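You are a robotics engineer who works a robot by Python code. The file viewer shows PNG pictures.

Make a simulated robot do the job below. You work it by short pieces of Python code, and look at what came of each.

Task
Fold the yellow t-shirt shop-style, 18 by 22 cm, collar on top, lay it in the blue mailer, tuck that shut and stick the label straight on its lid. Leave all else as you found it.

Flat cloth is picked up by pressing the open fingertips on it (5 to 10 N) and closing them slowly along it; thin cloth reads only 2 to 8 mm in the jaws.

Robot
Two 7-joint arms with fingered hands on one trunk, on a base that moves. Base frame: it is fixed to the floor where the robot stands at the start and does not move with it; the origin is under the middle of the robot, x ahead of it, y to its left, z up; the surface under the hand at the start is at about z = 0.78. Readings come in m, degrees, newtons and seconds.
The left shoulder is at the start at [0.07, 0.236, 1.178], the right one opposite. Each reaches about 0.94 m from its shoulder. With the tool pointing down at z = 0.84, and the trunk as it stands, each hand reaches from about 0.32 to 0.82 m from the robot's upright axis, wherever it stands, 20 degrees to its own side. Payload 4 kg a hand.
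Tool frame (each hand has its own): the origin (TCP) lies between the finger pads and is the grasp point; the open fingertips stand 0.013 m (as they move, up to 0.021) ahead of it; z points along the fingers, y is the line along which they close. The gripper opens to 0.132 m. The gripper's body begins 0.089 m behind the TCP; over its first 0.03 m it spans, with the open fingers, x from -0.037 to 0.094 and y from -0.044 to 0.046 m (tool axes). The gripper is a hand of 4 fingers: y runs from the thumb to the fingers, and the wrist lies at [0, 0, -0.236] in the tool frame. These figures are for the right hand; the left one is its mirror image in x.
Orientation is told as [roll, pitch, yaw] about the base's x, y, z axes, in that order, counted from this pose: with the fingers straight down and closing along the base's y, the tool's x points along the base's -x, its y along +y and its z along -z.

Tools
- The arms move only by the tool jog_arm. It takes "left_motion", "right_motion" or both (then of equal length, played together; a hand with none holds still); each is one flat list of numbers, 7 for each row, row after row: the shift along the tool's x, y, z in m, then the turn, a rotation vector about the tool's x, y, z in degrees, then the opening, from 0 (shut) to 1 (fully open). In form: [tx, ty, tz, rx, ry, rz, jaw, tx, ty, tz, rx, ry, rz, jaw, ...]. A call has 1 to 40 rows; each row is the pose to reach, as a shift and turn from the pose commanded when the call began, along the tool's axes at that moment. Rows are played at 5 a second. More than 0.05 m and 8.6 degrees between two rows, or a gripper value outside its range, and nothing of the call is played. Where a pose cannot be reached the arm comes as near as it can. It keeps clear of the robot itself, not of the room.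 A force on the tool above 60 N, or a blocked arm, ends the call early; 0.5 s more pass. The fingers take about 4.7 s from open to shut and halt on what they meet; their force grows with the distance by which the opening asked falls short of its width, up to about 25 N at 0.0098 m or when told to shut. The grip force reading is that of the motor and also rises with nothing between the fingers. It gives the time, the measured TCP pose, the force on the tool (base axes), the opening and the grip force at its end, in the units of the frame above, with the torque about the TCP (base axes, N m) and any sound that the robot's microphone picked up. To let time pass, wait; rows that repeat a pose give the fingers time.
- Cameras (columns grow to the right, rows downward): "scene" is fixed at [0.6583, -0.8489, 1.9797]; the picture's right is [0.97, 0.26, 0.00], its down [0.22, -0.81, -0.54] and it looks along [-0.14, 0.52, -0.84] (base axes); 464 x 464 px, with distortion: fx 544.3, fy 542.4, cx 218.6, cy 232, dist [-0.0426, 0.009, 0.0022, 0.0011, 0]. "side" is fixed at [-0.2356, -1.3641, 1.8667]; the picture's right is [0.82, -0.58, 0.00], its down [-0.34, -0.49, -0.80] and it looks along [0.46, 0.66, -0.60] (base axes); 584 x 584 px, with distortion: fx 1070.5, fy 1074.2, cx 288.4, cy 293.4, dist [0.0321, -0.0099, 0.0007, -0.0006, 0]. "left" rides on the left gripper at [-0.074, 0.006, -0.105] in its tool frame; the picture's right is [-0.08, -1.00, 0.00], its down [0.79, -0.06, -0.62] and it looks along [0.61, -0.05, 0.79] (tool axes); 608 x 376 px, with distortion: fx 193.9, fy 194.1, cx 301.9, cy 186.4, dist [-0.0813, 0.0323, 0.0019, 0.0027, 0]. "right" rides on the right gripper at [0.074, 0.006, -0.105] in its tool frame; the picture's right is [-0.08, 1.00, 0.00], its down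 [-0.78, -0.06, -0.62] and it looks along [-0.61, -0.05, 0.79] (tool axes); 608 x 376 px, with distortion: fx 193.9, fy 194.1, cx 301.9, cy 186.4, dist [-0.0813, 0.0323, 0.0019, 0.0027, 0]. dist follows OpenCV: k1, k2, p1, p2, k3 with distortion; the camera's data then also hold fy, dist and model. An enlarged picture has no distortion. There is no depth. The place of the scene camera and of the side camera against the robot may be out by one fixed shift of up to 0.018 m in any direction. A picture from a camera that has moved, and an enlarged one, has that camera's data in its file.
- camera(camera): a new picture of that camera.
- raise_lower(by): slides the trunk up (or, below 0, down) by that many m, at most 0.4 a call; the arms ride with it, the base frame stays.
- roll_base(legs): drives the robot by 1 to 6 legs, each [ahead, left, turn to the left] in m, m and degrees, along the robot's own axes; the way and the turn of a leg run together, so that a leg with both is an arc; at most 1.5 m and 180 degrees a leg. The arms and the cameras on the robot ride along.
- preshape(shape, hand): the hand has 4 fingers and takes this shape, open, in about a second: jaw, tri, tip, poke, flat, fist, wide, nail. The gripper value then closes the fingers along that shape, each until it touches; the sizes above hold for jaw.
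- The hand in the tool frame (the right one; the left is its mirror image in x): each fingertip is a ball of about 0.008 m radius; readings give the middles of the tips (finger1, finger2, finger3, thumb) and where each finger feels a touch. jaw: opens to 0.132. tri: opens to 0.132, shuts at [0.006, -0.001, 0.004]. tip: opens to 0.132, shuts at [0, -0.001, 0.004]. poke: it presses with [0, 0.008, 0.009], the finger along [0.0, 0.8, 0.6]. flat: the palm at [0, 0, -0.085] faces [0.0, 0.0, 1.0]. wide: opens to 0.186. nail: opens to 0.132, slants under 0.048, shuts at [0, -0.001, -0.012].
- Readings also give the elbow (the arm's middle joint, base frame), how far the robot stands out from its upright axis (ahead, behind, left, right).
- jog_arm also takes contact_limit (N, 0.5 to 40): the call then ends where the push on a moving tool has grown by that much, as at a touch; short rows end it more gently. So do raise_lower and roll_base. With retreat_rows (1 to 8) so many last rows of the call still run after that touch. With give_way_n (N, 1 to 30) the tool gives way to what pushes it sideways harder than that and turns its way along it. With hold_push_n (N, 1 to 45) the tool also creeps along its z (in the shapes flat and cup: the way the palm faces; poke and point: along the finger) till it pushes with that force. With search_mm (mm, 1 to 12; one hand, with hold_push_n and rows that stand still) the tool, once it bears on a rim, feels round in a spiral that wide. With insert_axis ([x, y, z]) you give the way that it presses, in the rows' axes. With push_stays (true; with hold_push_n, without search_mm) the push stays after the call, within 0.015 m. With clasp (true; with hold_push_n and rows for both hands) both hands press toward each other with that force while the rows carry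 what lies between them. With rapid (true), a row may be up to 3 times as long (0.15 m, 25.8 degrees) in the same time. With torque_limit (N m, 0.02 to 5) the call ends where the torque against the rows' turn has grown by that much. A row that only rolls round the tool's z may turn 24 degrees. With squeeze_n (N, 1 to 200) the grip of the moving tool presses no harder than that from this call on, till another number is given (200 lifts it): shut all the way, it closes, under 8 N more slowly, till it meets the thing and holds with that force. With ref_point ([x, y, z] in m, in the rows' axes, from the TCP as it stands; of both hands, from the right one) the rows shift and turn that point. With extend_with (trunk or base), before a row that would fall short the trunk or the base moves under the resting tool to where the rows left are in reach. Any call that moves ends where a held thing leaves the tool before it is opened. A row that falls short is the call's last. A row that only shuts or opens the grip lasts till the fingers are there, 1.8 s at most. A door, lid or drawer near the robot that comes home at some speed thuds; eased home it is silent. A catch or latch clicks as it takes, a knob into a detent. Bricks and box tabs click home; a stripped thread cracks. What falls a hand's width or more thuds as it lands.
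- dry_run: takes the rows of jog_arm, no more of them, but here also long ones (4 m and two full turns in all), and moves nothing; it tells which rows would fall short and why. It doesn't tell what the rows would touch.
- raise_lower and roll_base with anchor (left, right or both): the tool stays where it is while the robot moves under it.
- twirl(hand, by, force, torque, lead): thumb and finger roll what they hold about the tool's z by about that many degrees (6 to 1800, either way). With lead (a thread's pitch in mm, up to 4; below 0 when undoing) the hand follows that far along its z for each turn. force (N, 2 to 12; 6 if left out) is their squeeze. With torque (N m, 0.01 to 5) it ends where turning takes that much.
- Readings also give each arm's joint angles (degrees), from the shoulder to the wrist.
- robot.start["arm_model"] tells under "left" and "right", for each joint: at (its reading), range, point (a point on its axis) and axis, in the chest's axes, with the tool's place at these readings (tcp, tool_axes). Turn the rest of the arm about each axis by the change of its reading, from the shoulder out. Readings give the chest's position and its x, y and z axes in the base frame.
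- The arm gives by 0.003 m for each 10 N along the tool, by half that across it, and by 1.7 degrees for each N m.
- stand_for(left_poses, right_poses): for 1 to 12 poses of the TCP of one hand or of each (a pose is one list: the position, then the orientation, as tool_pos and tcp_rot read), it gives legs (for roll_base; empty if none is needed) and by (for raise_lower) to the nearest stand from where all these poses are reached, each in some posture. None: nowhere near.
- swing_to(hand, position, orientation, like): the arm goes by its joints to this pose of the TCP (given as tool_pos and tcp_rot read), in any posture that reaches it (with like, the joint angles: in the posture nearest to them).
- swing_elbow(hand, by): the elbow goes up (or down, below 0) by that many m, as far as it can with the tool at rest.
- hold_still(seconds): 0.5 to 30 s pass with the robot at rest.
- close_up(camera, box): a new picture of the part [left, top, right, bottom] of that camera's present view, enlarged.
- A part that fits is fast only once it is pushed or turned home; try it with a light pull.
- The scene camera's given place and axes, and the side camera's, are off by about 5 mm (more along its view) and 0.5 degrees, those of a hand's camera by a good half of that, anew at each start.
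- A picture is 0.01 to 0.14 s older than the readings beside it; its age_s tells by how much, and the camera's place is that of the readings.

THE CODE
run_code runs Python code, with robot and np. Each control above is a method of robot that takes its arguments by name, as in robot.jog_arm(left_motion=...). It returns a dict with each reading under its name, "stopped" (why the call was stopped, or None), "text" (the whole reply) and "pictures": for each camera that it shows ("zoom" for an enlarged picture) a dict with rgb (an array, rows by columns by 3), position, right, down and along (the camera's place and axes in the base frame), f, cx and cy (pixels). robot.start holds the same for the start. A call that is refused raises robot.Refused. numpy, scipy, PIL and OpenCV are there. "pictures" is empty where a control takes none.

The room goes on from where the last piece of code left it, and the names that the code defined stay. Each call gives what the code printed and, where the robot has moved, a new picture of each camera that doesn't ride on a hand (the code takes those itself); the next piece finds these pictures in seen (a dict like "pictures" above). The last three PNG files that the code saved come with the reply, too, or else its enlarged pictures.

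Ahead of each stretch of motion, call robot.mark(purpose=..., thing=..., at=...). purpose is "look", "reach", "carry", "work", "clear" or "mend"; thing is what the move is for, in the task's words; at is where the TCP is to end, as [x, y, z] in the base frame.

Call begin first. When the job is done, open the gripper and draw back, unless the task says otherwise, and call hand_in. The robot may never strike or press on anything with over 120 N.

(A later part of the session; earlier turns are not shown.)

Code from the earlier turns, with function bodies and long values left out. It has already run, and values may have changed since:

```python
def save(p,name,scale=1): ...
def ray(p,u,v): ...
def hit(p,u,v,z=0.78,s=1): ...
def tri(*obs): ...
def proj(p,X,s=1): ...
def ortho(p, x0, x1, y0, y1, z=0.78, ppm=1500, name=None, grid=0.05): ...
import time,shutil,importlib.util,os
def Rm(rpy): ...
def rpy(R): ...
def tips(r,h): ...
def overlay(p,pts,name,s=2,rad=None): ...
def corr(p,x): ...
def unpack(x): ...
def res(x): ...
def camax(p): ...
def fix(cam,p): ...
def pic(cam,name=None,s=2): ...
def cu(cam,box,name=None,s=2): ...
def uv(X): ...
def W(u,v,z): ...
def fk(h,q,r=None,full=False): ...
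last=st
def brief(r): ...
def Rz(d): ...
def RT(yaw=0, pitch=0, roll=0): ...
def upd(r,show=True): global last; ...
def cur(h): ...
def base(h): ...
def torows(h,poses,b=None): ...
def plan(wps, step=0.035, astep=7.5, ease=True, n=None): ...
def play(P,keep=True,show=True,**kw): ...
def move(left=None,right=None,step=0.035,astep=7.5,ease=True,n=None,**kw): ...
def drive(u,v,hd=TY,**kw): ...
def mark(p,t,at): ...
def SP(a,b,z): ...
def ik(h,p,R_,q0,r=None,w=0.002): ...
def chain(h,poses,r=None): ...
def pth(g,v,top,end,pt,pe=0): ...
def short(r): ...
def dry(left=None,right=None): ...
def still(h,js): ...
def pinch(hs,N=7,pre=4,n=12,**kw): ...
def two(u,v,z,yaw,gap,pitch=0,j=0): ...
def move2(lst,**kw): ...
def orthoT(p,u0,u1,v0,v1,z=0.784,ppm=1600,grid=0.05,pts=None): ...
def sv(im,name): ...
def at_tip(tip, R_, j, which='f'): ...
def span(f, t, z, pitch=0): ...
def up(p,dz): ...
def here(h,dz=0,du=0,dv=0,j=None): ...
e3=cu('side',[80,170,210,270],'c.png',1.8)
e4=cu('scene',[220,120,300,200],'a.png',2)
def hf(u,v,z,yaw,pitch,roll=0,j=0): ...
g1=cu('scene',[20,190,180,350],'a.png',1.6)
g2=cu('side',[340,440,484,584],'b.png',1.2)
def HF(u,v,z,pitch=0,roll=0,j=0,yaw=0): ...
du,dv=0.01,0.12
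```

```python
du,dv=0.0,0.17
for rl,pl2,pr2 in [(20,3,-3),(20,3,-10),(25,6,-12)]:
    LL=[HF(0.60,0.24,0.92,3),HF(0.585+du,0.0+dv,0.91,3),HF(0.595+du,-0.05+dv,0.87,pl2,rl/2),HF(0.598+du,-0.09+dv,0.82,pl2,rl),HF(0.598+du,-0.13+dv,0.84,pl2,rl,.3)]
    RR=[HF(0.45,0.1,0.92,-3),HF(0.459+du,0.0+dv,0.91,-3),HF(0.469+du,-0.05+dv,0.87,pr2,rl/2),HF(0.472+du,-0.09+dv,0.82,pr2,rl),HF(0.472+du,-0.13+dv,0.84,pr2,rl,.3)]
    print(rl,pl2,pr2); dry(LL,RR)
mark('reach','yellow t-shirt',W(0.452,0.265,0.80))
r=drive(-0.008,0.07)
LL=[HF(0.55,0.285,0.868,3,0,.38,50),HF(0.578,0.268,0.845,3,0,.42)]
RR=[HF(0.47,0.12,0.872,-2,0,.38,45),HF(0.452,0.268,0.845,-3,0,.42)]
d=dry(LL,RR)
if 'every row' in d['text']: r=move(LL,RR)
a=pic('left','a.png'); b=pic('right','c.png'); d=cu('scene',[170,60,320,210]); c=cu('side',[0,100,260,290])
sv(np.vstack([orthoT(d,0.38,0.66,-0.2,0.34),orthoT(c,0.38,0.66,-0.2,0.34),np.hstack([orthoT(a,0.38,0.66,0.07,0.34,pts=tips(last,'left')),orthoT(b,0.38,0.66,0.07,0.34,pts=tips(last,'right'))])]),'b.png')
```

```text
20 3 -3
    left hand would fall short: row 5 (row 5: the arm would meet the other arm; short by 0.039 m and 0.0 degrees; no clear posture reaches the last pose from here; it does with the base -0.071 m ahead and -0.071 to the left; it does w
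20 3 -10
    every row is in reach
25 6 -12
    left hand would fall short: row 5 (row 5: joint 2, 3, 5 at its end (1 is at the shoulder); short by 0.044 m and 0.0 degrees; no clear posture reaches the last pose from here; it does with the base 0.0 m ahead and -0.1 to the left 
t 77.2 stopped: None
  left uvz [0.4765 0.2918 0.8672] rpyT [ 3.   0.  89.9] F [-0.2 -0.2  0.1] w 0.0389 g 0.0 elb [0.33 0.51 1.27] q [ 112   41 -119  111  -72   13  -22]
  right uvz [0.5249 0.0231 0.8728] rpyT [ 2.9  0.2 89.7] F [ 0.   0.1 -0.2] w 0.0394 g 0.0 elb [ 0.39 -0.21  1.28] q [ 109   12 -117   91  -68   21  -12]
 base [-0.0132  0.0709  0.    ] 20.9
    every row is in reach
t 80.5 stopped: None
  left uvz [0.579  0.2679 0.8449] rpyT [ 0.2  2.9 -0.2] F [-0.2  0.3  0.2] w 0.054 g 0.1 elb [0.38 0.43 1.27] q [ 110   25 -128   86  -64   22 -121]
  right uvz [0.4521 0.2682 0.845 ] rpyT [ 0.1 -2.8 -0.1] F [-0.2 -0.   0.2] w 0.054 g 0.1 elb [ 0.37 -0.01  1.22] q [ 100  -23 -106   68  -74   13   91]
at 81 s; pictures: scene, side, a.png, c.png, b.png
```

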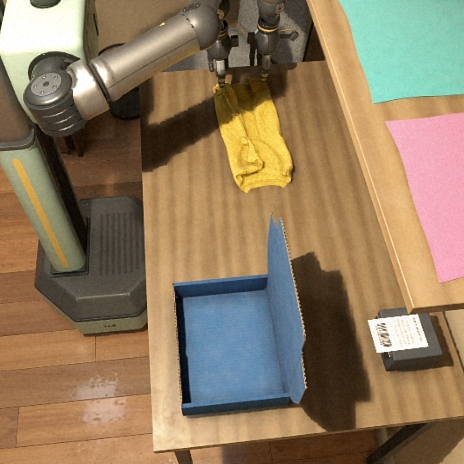

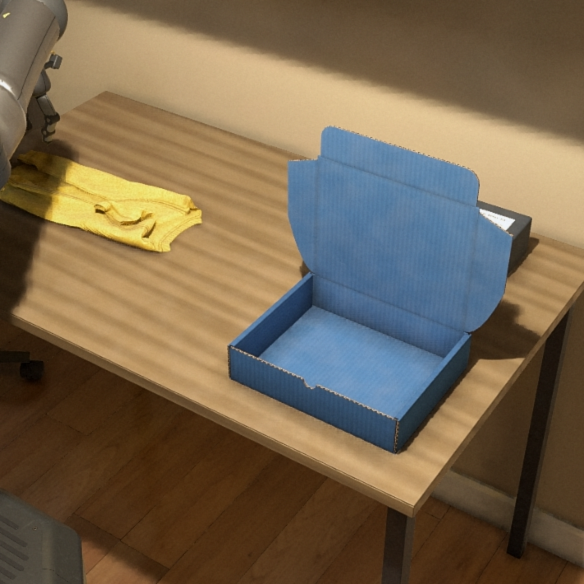

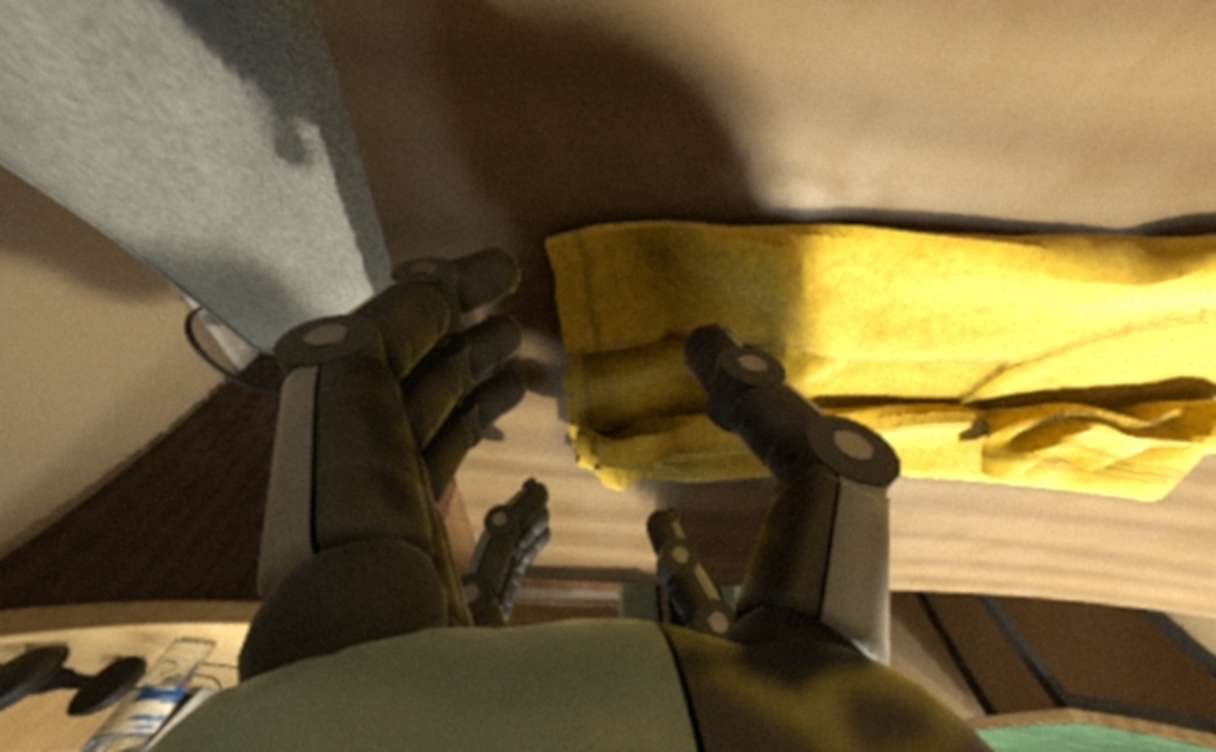

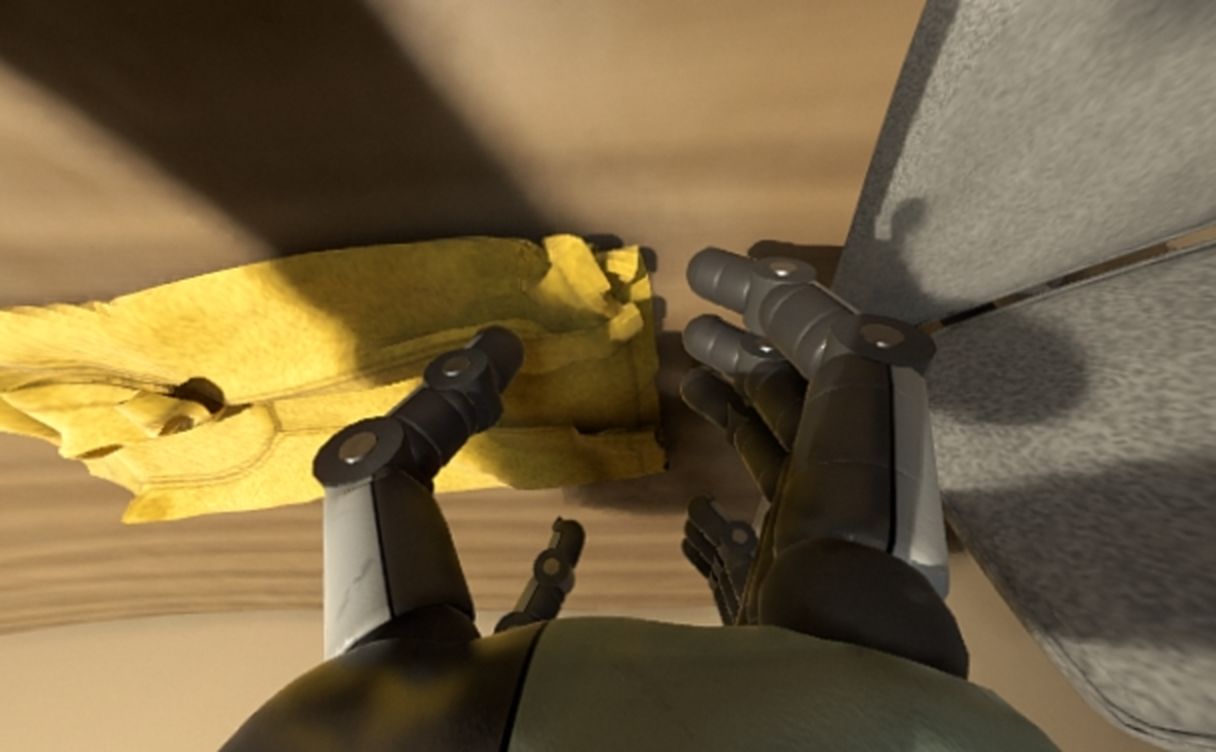

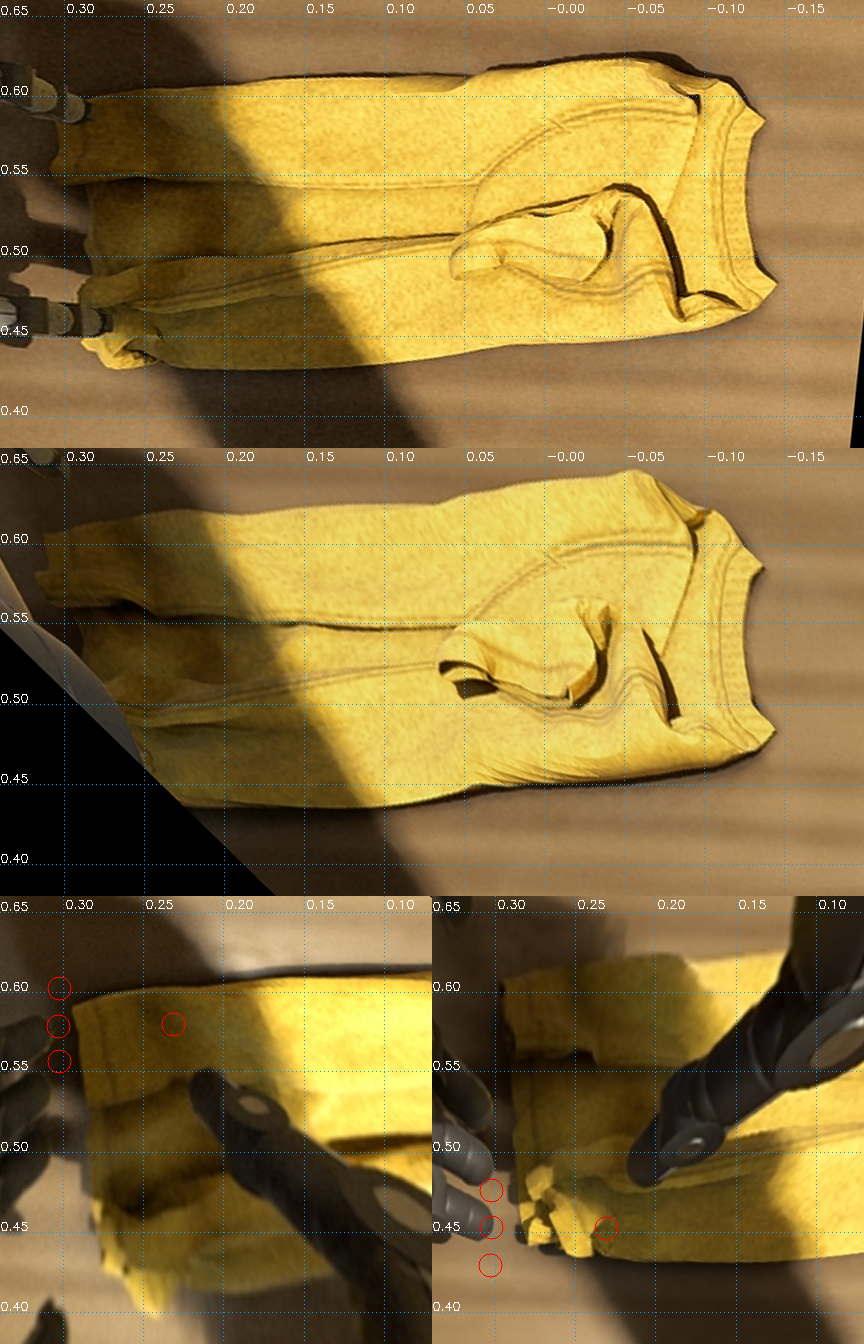

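```python
LL=[HF(0.575,0.268,0.802,3.5,0,.36)]; RR=[HF(0.457,0.261,0.804,-3.5,0,.36)]
d=dry(LL+[HF(0.575,0.268,0.79,3.5),HF(0.578,0.20,0.92,3.5)],RR+[HF(0.457,0.261,0.79,-3.5),HF(0.46,0.195,0.92,-3.5)])
if 'every row' in d['text']:
    r=move(LL,RR,step=0.014,ease=False)
    mark('work','yellow t-shirt',RR[0][0])
    r=pinch(['left','right'],N=6,pre=4,n=9,squeeze_n=12)
    print(r['left_fingertips'],r['right_fingertips'])
    a=pic('left','a.png'); b=pic('right','c.png'); d0=cu('scene',[170,60,320,210])
    sv(orthoT(d0,0.38,0.66,-0.2,0.34),'b.png')
```

```text
every row is in reach
t 81.8 stopped: None
  left uvz [0.575  0.2679 0.8019] rpyT [ 0.1  3.5 -0.1] F [-0.1 -0.1  0.3] w 0.0475 g 0.2 elb [0.38 0.43 1.24] q [ 104   25 -127   84  -62   19 -122]
  right uvz [0.4572 0.2611 0.8035] rpyT [ 0.  -3.2 -0.1] F [-0.1  0.1  0. ] w 0.0478 g 0.0 elb [ 0.37 -0.01  1.2 ] q [  96  -22 -110   67  -72   10   90]
t 87.9 stopped: None
  left uvz [0.5748 0.2673 0.7924] rpyT [-0.   3.3 -0.1] F [-0.1 -1.1  4.9] w 0.01 g 12.2 elb [0.39 0.43 1.23] q [ 103   25 -127   83  -62   18 -122]
  right uvz [0.4578 0.2608 0.7952] rpyT [-0.1 -3.8 -0.1] F [ 0.1 -0.7  7. ] w 0.0116 g 12.0 elb [ 0.37 -0.01  1.19] q [  95  -23 -111   66  -71    9   90]
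[[-0.0233, 0.0097, 0.0034], [0.0002, 0.0137, 0.0048], [0.0232, 0.0094, 0.0039], [-0.0002, -0.0082, 0.0014]] [[0.022, 0.0097, 0.0035], [0.0001, 0.0141, 0.0042], [-0.0234, 0.0101, 0.0042], [0.0011, -0.0084, -0.0002]]
at 88 s; pictures: scene, side, a.png, c.png, b.png
```

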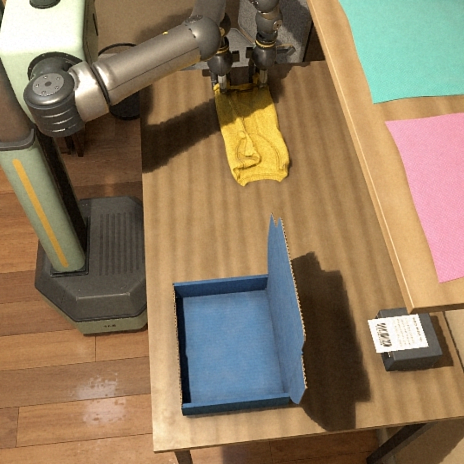

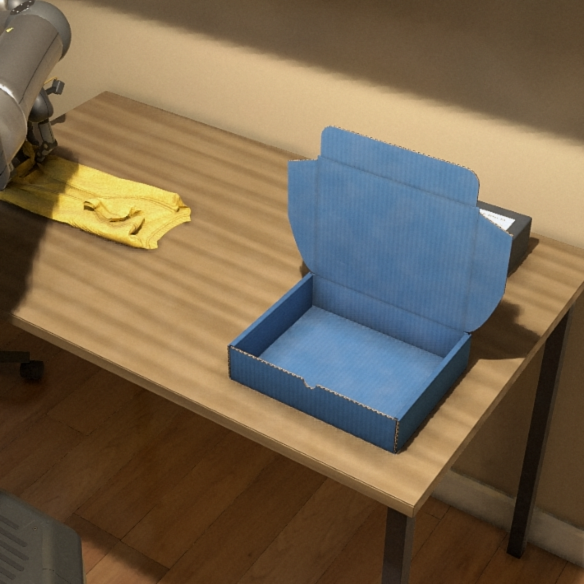

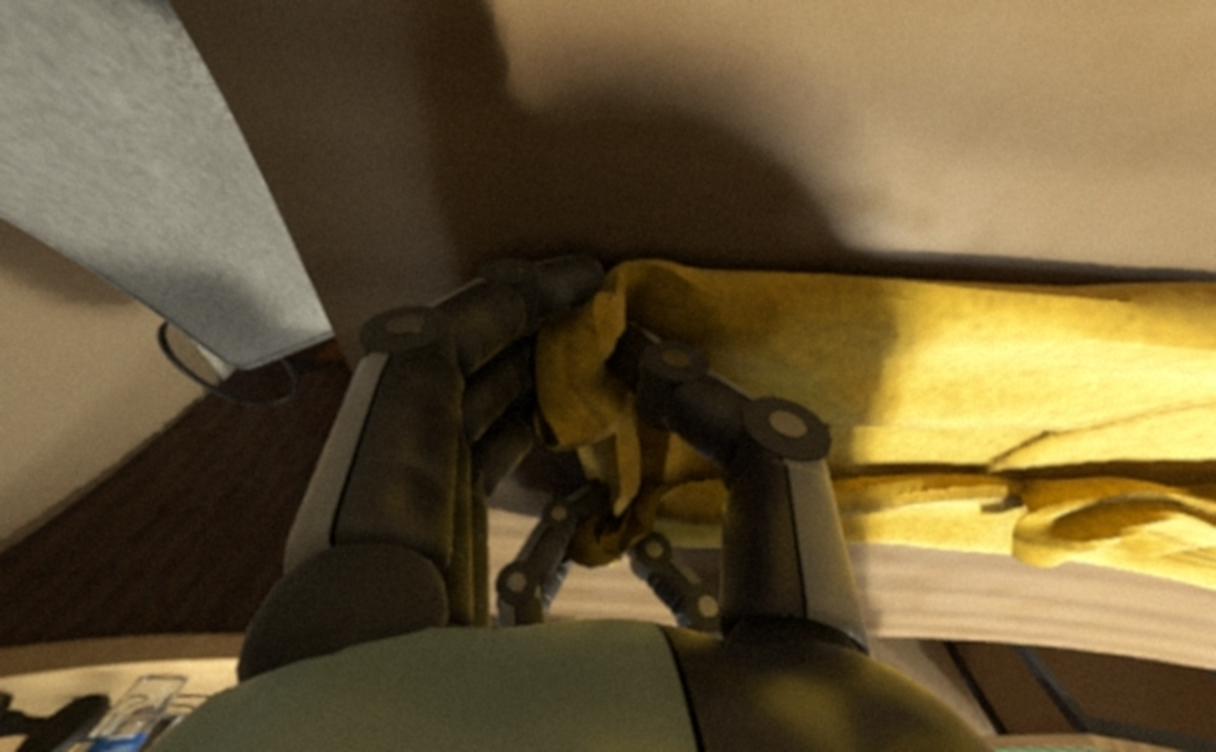

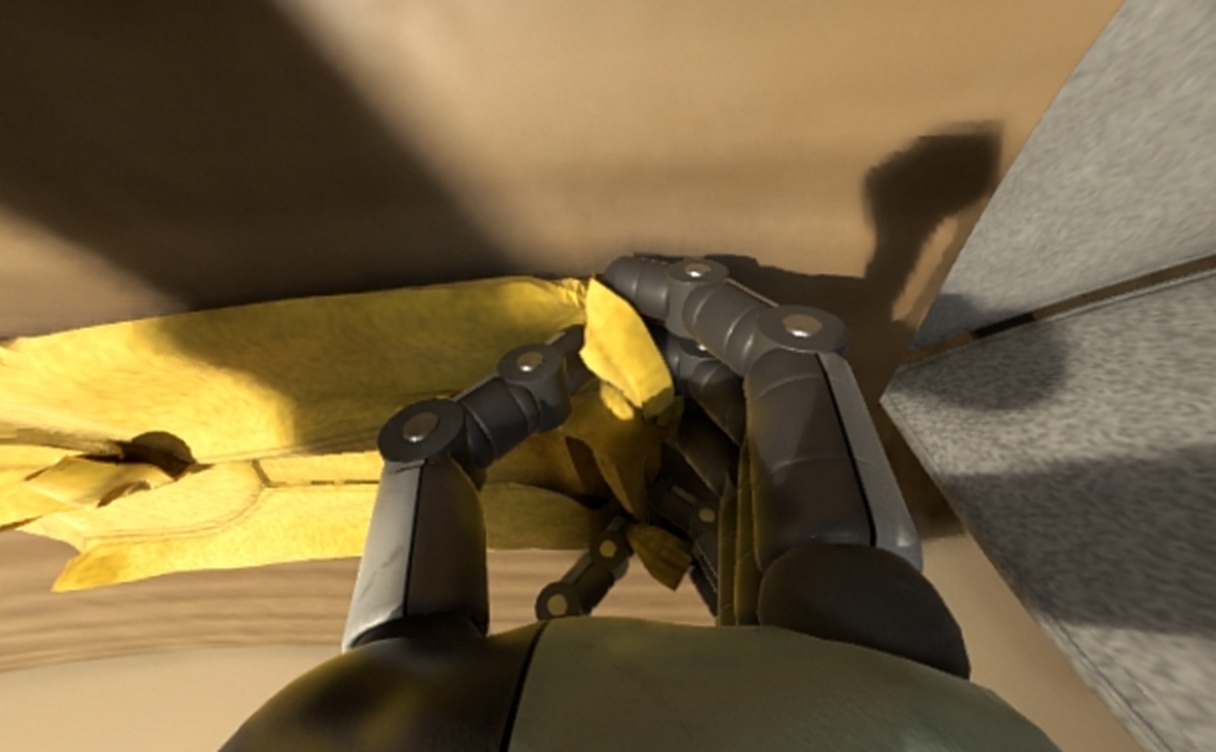

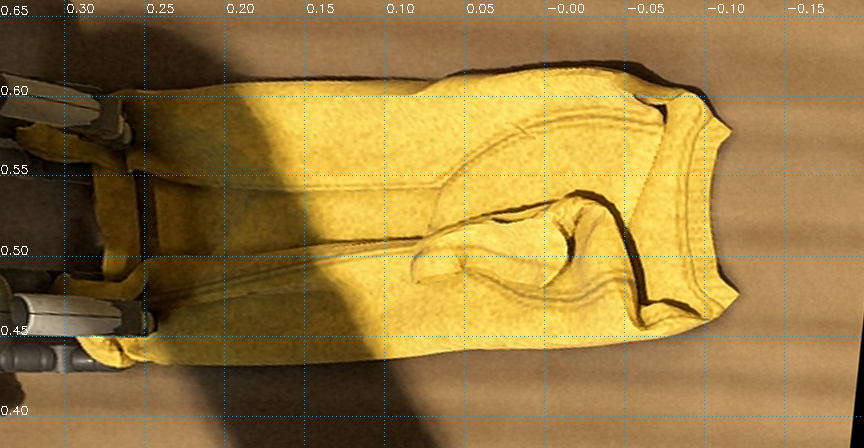

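```python
def HH(v,z,roll=0,j=0,du=0,pR=-3.5): return HF(0.575+du,v+0.003,z,3.3,roll,j),HF(0.458+du,v-0.003,z,pR,roll,j)
mark('work','yellow t-shirt',W(0.463,-0.048,0.825))
path=[HH(0.262,0.812),HH(0.240,0.865,pR=-5),HH(0.190,0.922,pR=-8)]
d=dry([x[0] for x in path],[x[1] for x in path])
if 'every row' in d['text']:
    r=move2(path,step=0.025)
    if not r['stopped']: r=drive(-0.005,-0.105)
a=pic('left','a.png'); b=pic('right','c.png'); d=cu('scene',[170,60,320,210]); c=cu('side',[0,60,290,290],'d.png',1.6)
sv(orthoT(d,0.38,0.66,-0.2,0.34),'b.png')
```

```text
every row is in reach
t 90.2 stopped: None
  left uvz [0.5757 0.194  0.9189] rpyT [ 0.1  3.6 -0.1] F [-0.7 -0.3 -0.1] w 0.007 g 11.7 elb [0.38 0.38 1.3 ] q [ 114   18 -120   83  -72   28 -117]
  right uvz [0.4588 0.1866 0.9195] rpyT [ 0.  -7.6  0.1] F [0.5 0.2 0.3] w 0.0076 g 12.3 elb [ 0.37 -0.09  1.31] q [ 115   -8 -107   93  -69   16  101]
t 92.2 stopped: None
  left uvz [0.5831 0.0163 0.9197] rpyT [ 0.2  3.5 -0.1] F [-0.7 -0.3 -0.2] w 0.007 g 11.9 elb [0.39 0.21 1.3 ] q [ 114   17 -120   83  -72   28 -117]
  right uvz [0.4669 0.0089 0.9199] rpyT [ 0.1 -7.6  0.1] F [0.3 0.2 0.4] w 0.0076 g 11.9 elb [ 0.38 -0.26  1.31] q [ 115   -8 -107   93  -69   16  101]
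 base [ 0.0021 -0.1075  0.    ] 20.8
at 92 s; pictures: scene, side, c.png, d.png, b.png
```

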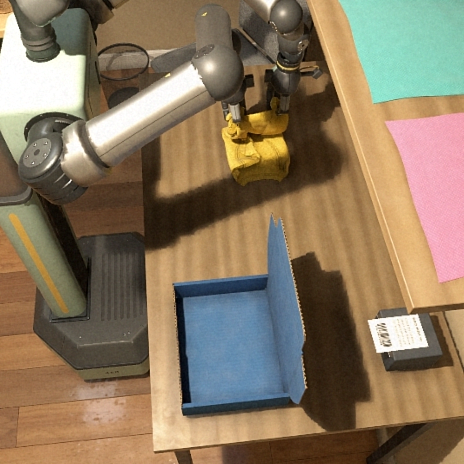

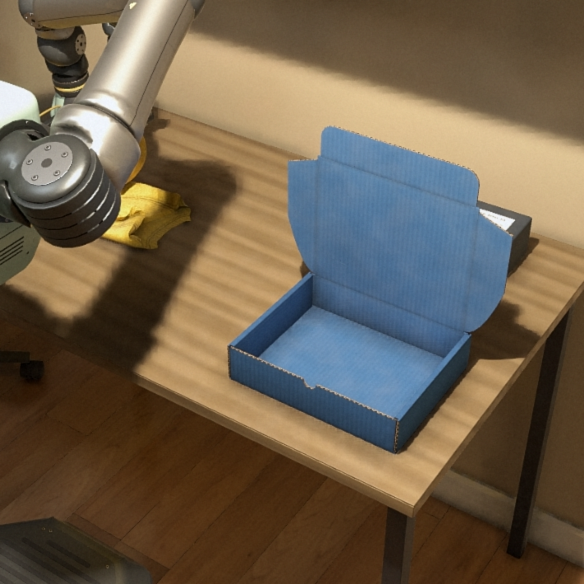

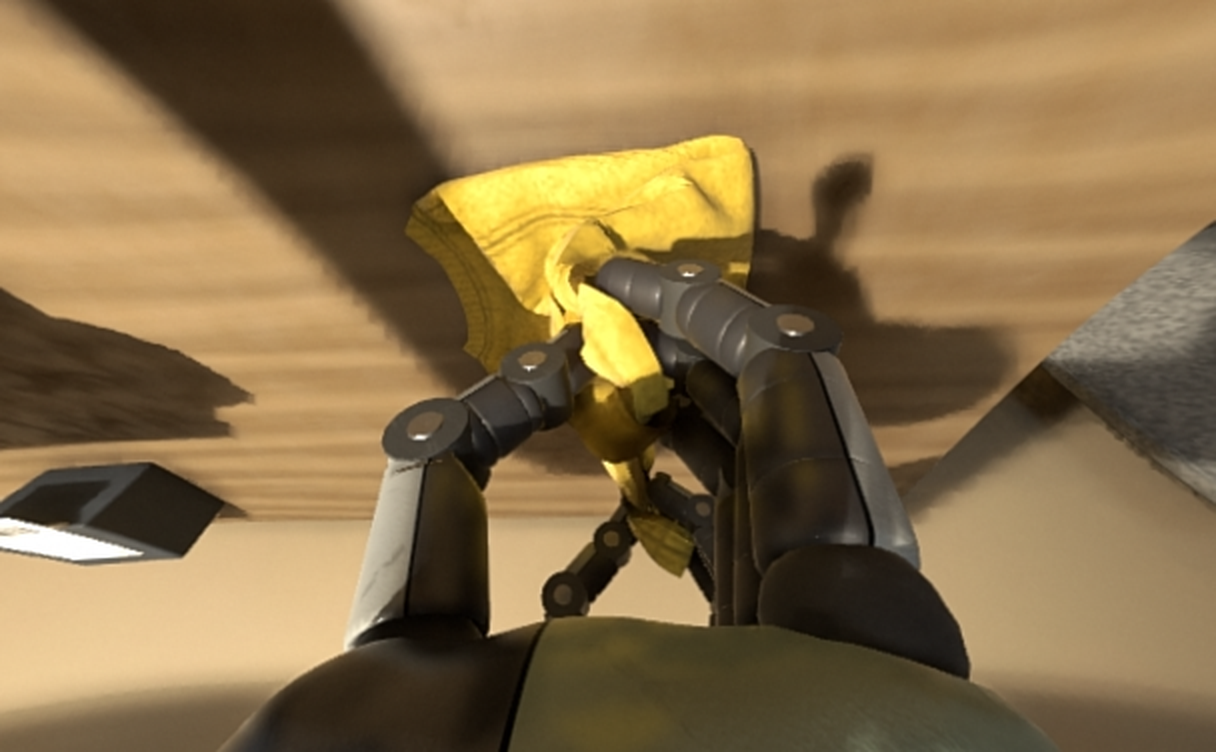

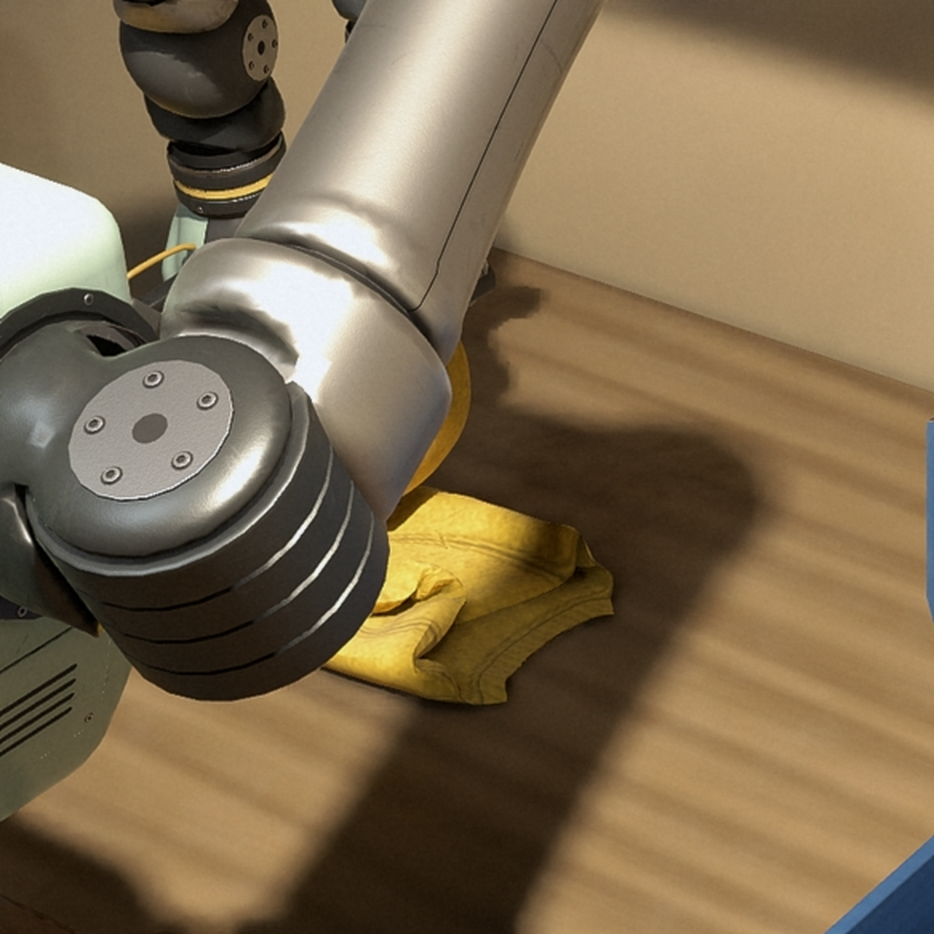

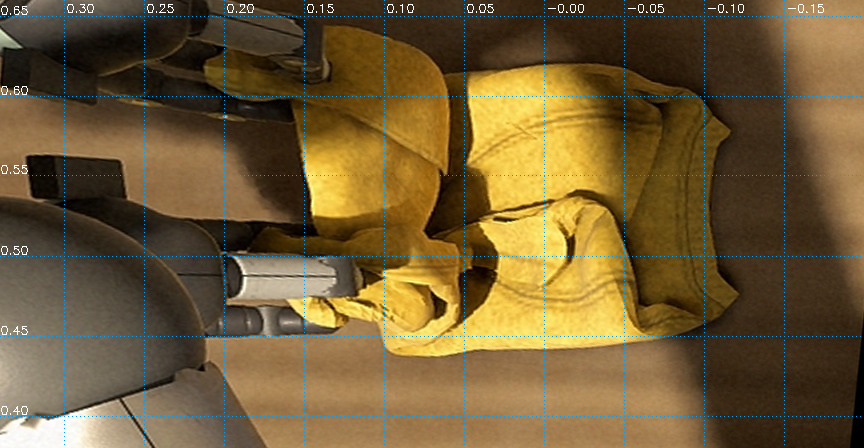

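```python
a=pic('left','a.png'); e4=cu('scene',[205,95,305,195],'b.png',2)
sv(np.vstack([orthoT(a,0.40,0.66,-0.16,0.2),orthoT(b,0.40,0.66,-0.16,0.2)]),'c.png')
```

```text
at 92 s; pictures: a.png, b.png, c.png
```

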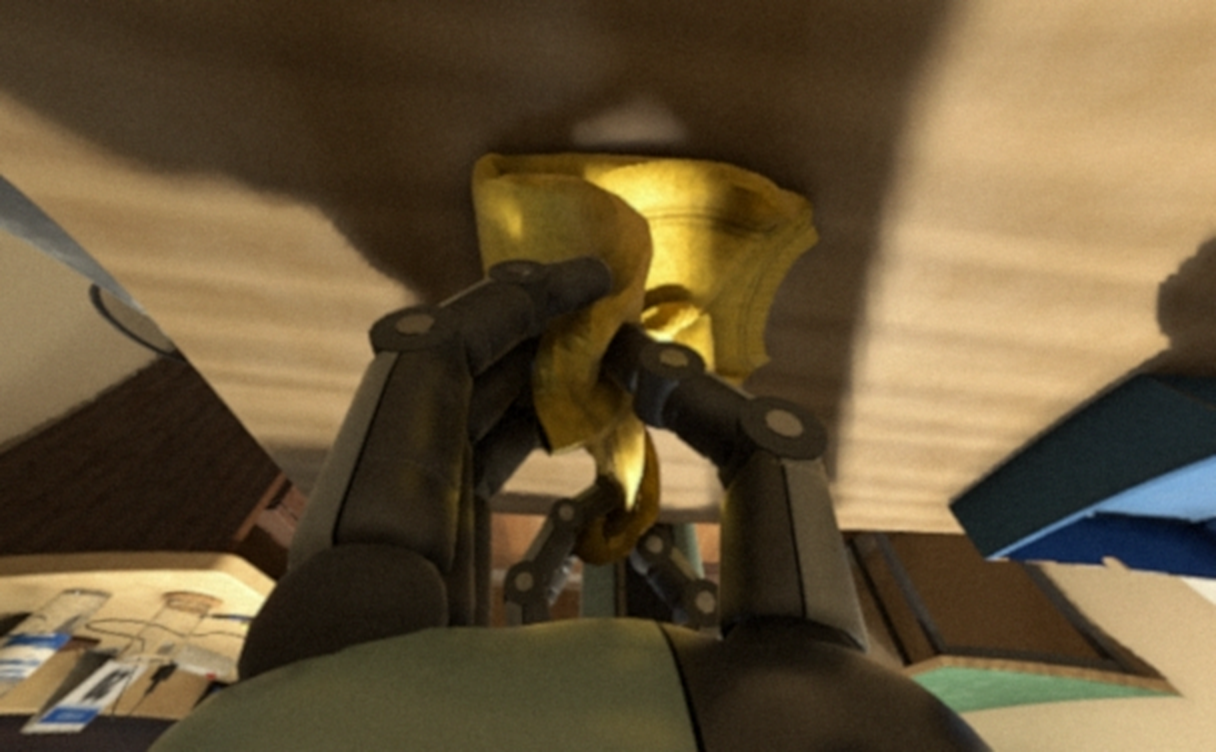

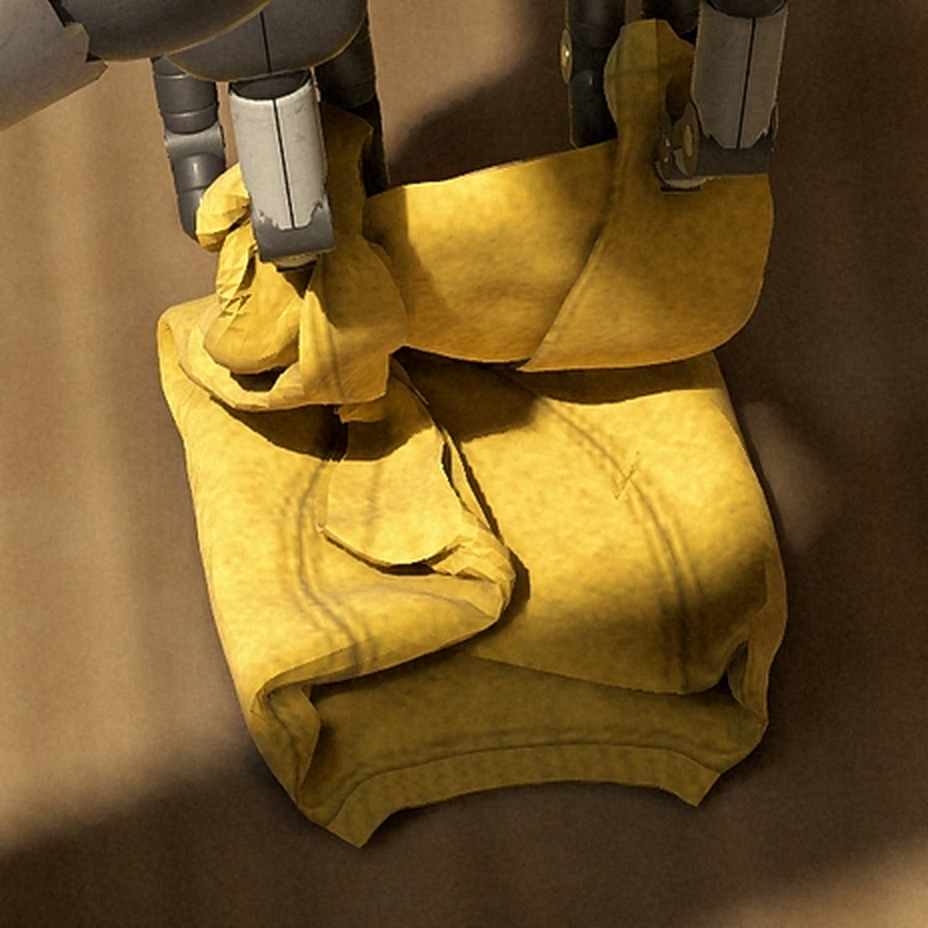

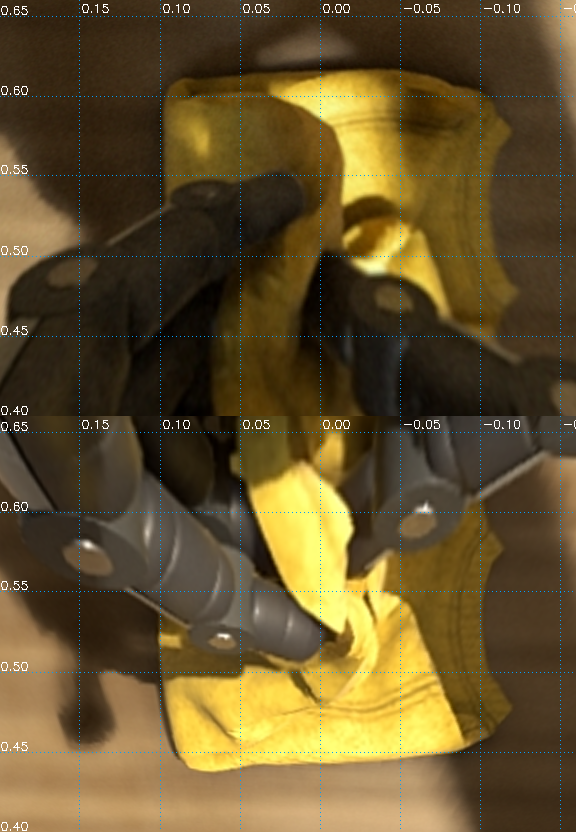

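```python
path=[HH(-0.016,0.885,7,du=0.010,pR=-9),HH(-0.038,0.850,15,du=0.011,pR=-10),HH(-0.048,0.828,20,du=0.011,pR=-10)]
rel=[HH(v,z,rl,j,du=0.011,pR=-10) for v,z,rl,j in [(-0.052,0.829,20,.10),(-0.058,0.829,20,.16),(-0.066,0.829,19,.22),(-0.077,0.829,17,.28),(-0.090,0.830,14,.33),(-0.104,0.833,11,.36),(-0.113,0.845,8,.38),(-0.116,0.865,4,.38),(-0.116,0.885,0,.38)]]
d=dry([x[0] for x in path+rel],[x[1] for x in path+rel])
if 'every row' in d['text']: r=move2(path,step=0.02)
a=pic('left','a.png'); b=pic('right','c.png'); e4=cu('scene',[205,95,305,195],'d.png',2)
print(uv(hit(a,0,0))[:0])
sv(np.vstack([orthoT(a,0.40,0.66,-0.16,0.2),orthoT(b,0.40,0.66,-0.16,0.2)]),'b.png')
```

```text
every row is in reach
t 94.5 stopped: None
  left uvz [ 0.586  -0.0451  0.8283] rpyT [20.   2.9  1. ] F [-1.   1.2 -0.7] w 0.0067 g 11.9 elb [0.4  0.03 1.24] q [ 104  -13 -135   61  -75   31 -113]
  right uvz [ 0.4685 -0.0512  0.828 ] rpyT [20.3 -9.3 -3.2] F [0.3 1.  0.3] w 0.007 g 11.5 elb [ 0.41 -0.41  1.23] q [ 102   17 -114  113  -47   -9   94]
[]
at 95 s; pictures: scene, side, c.png, d.png, b.png
```

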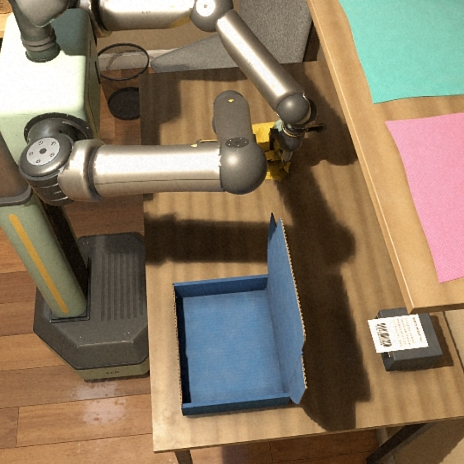

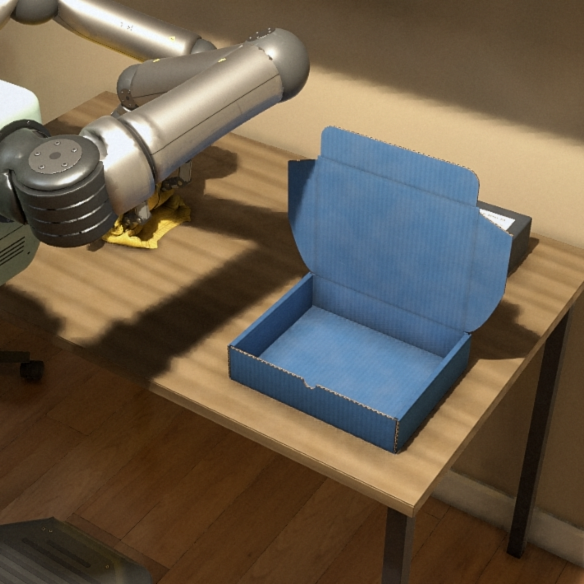

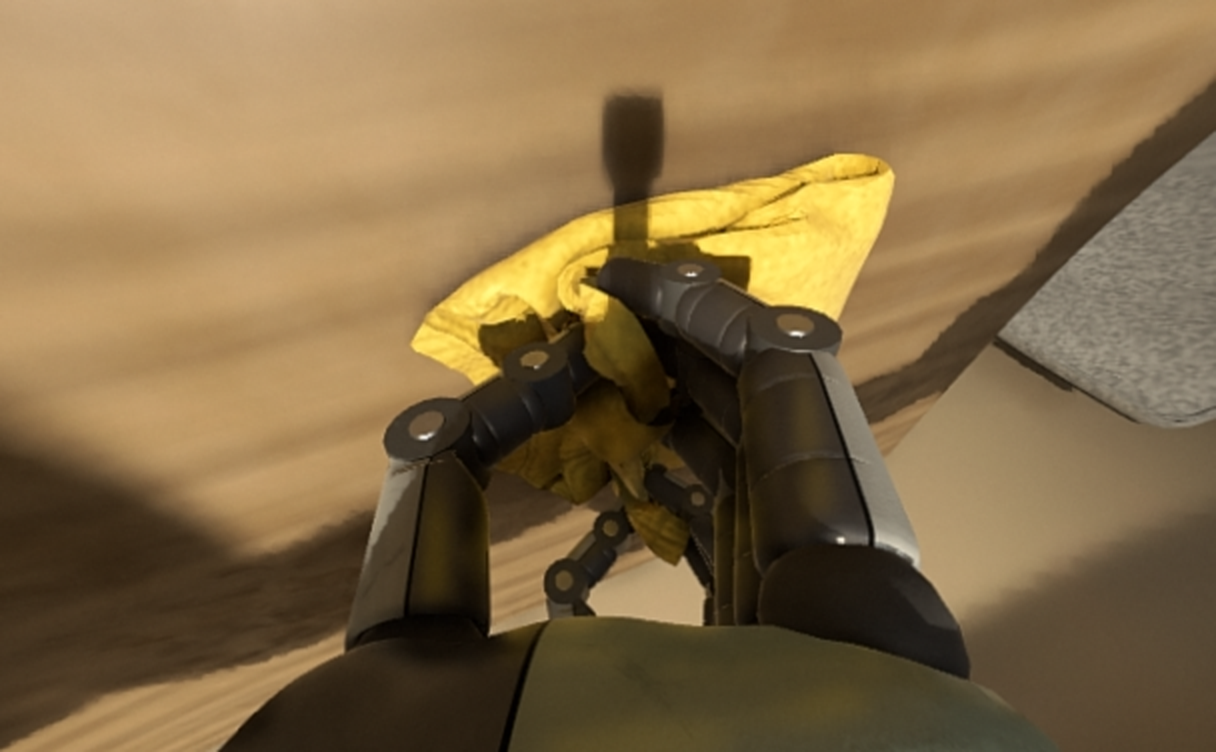

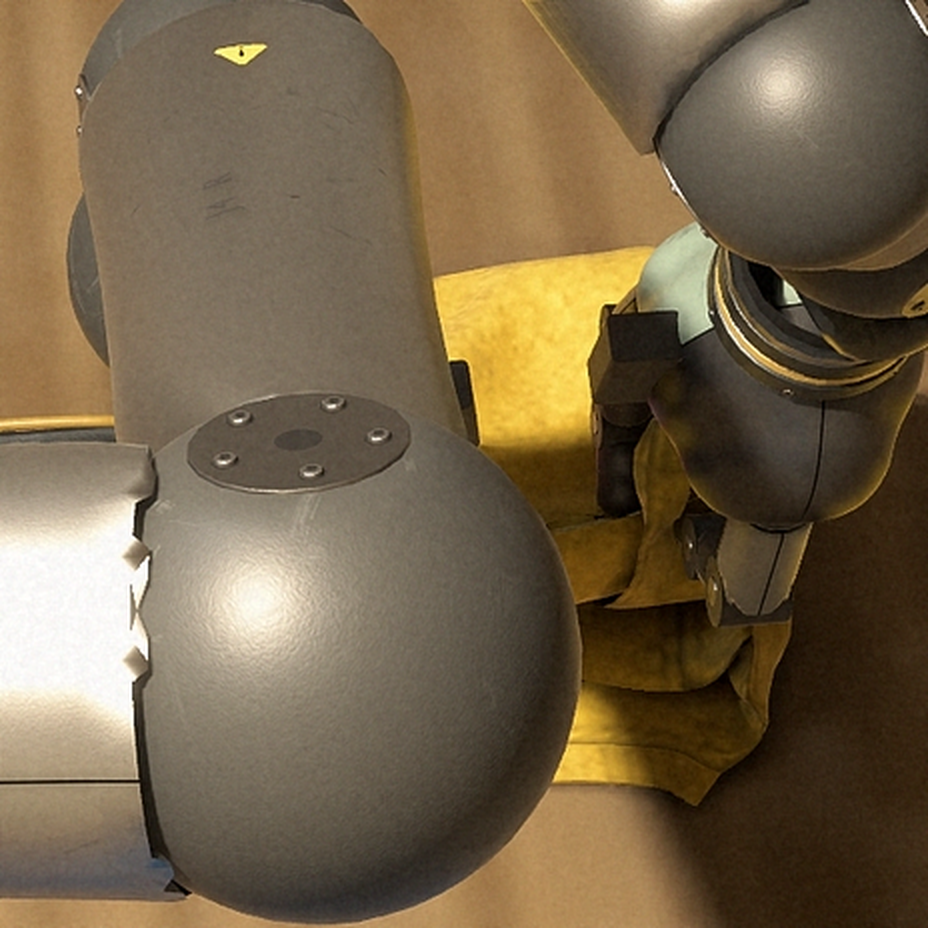

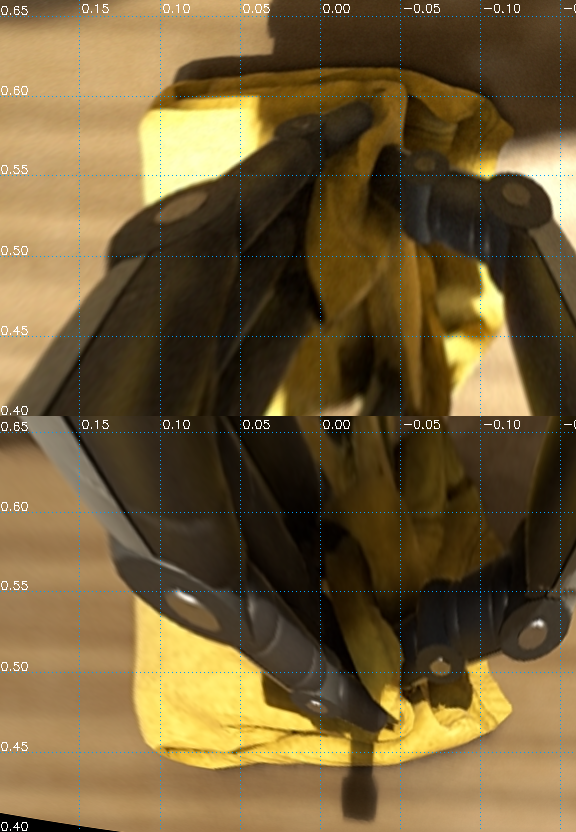

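```python
mark('clear','yellow t-shirt',rel[-1][1][0])
r=play({'left':[x[0] for x in rel],'right':[x[1] for x in rel]})
time.sleep(0.5)
a=pic('left','a.png'); b=pic('right','c.png')
sv(np.vstack([orthoT(a,0.40,0.66,-0.18,0.18),orthoT(b,0.40,0.66,-0.18,0.18)]),'b.png')
```

```text
t 97.7 stopped: None
  left uvz [ 0.5853 -0.1119  0.8841] rpyT [ 0.2  3.3 -0.1] F [-0.4  0.1  0. ] w 0.0486 g 0.1 elb [0.4  0.09 1.27] q [ 109   -1 -120   70  -68   31 -109]
  right uvz [ 0.468  -0.1172  0.8845] rpyT [ -0.2 -10.1   0.1] F [ 0.1 -0.   0.7] w 0.0491 g 0.1 elb [ 0.39 -0.38  1.31] q [ 114   10 -113  113  -66    4  101]
at 98 s; pictures: scene, side, a.png, c.png, b.png
```

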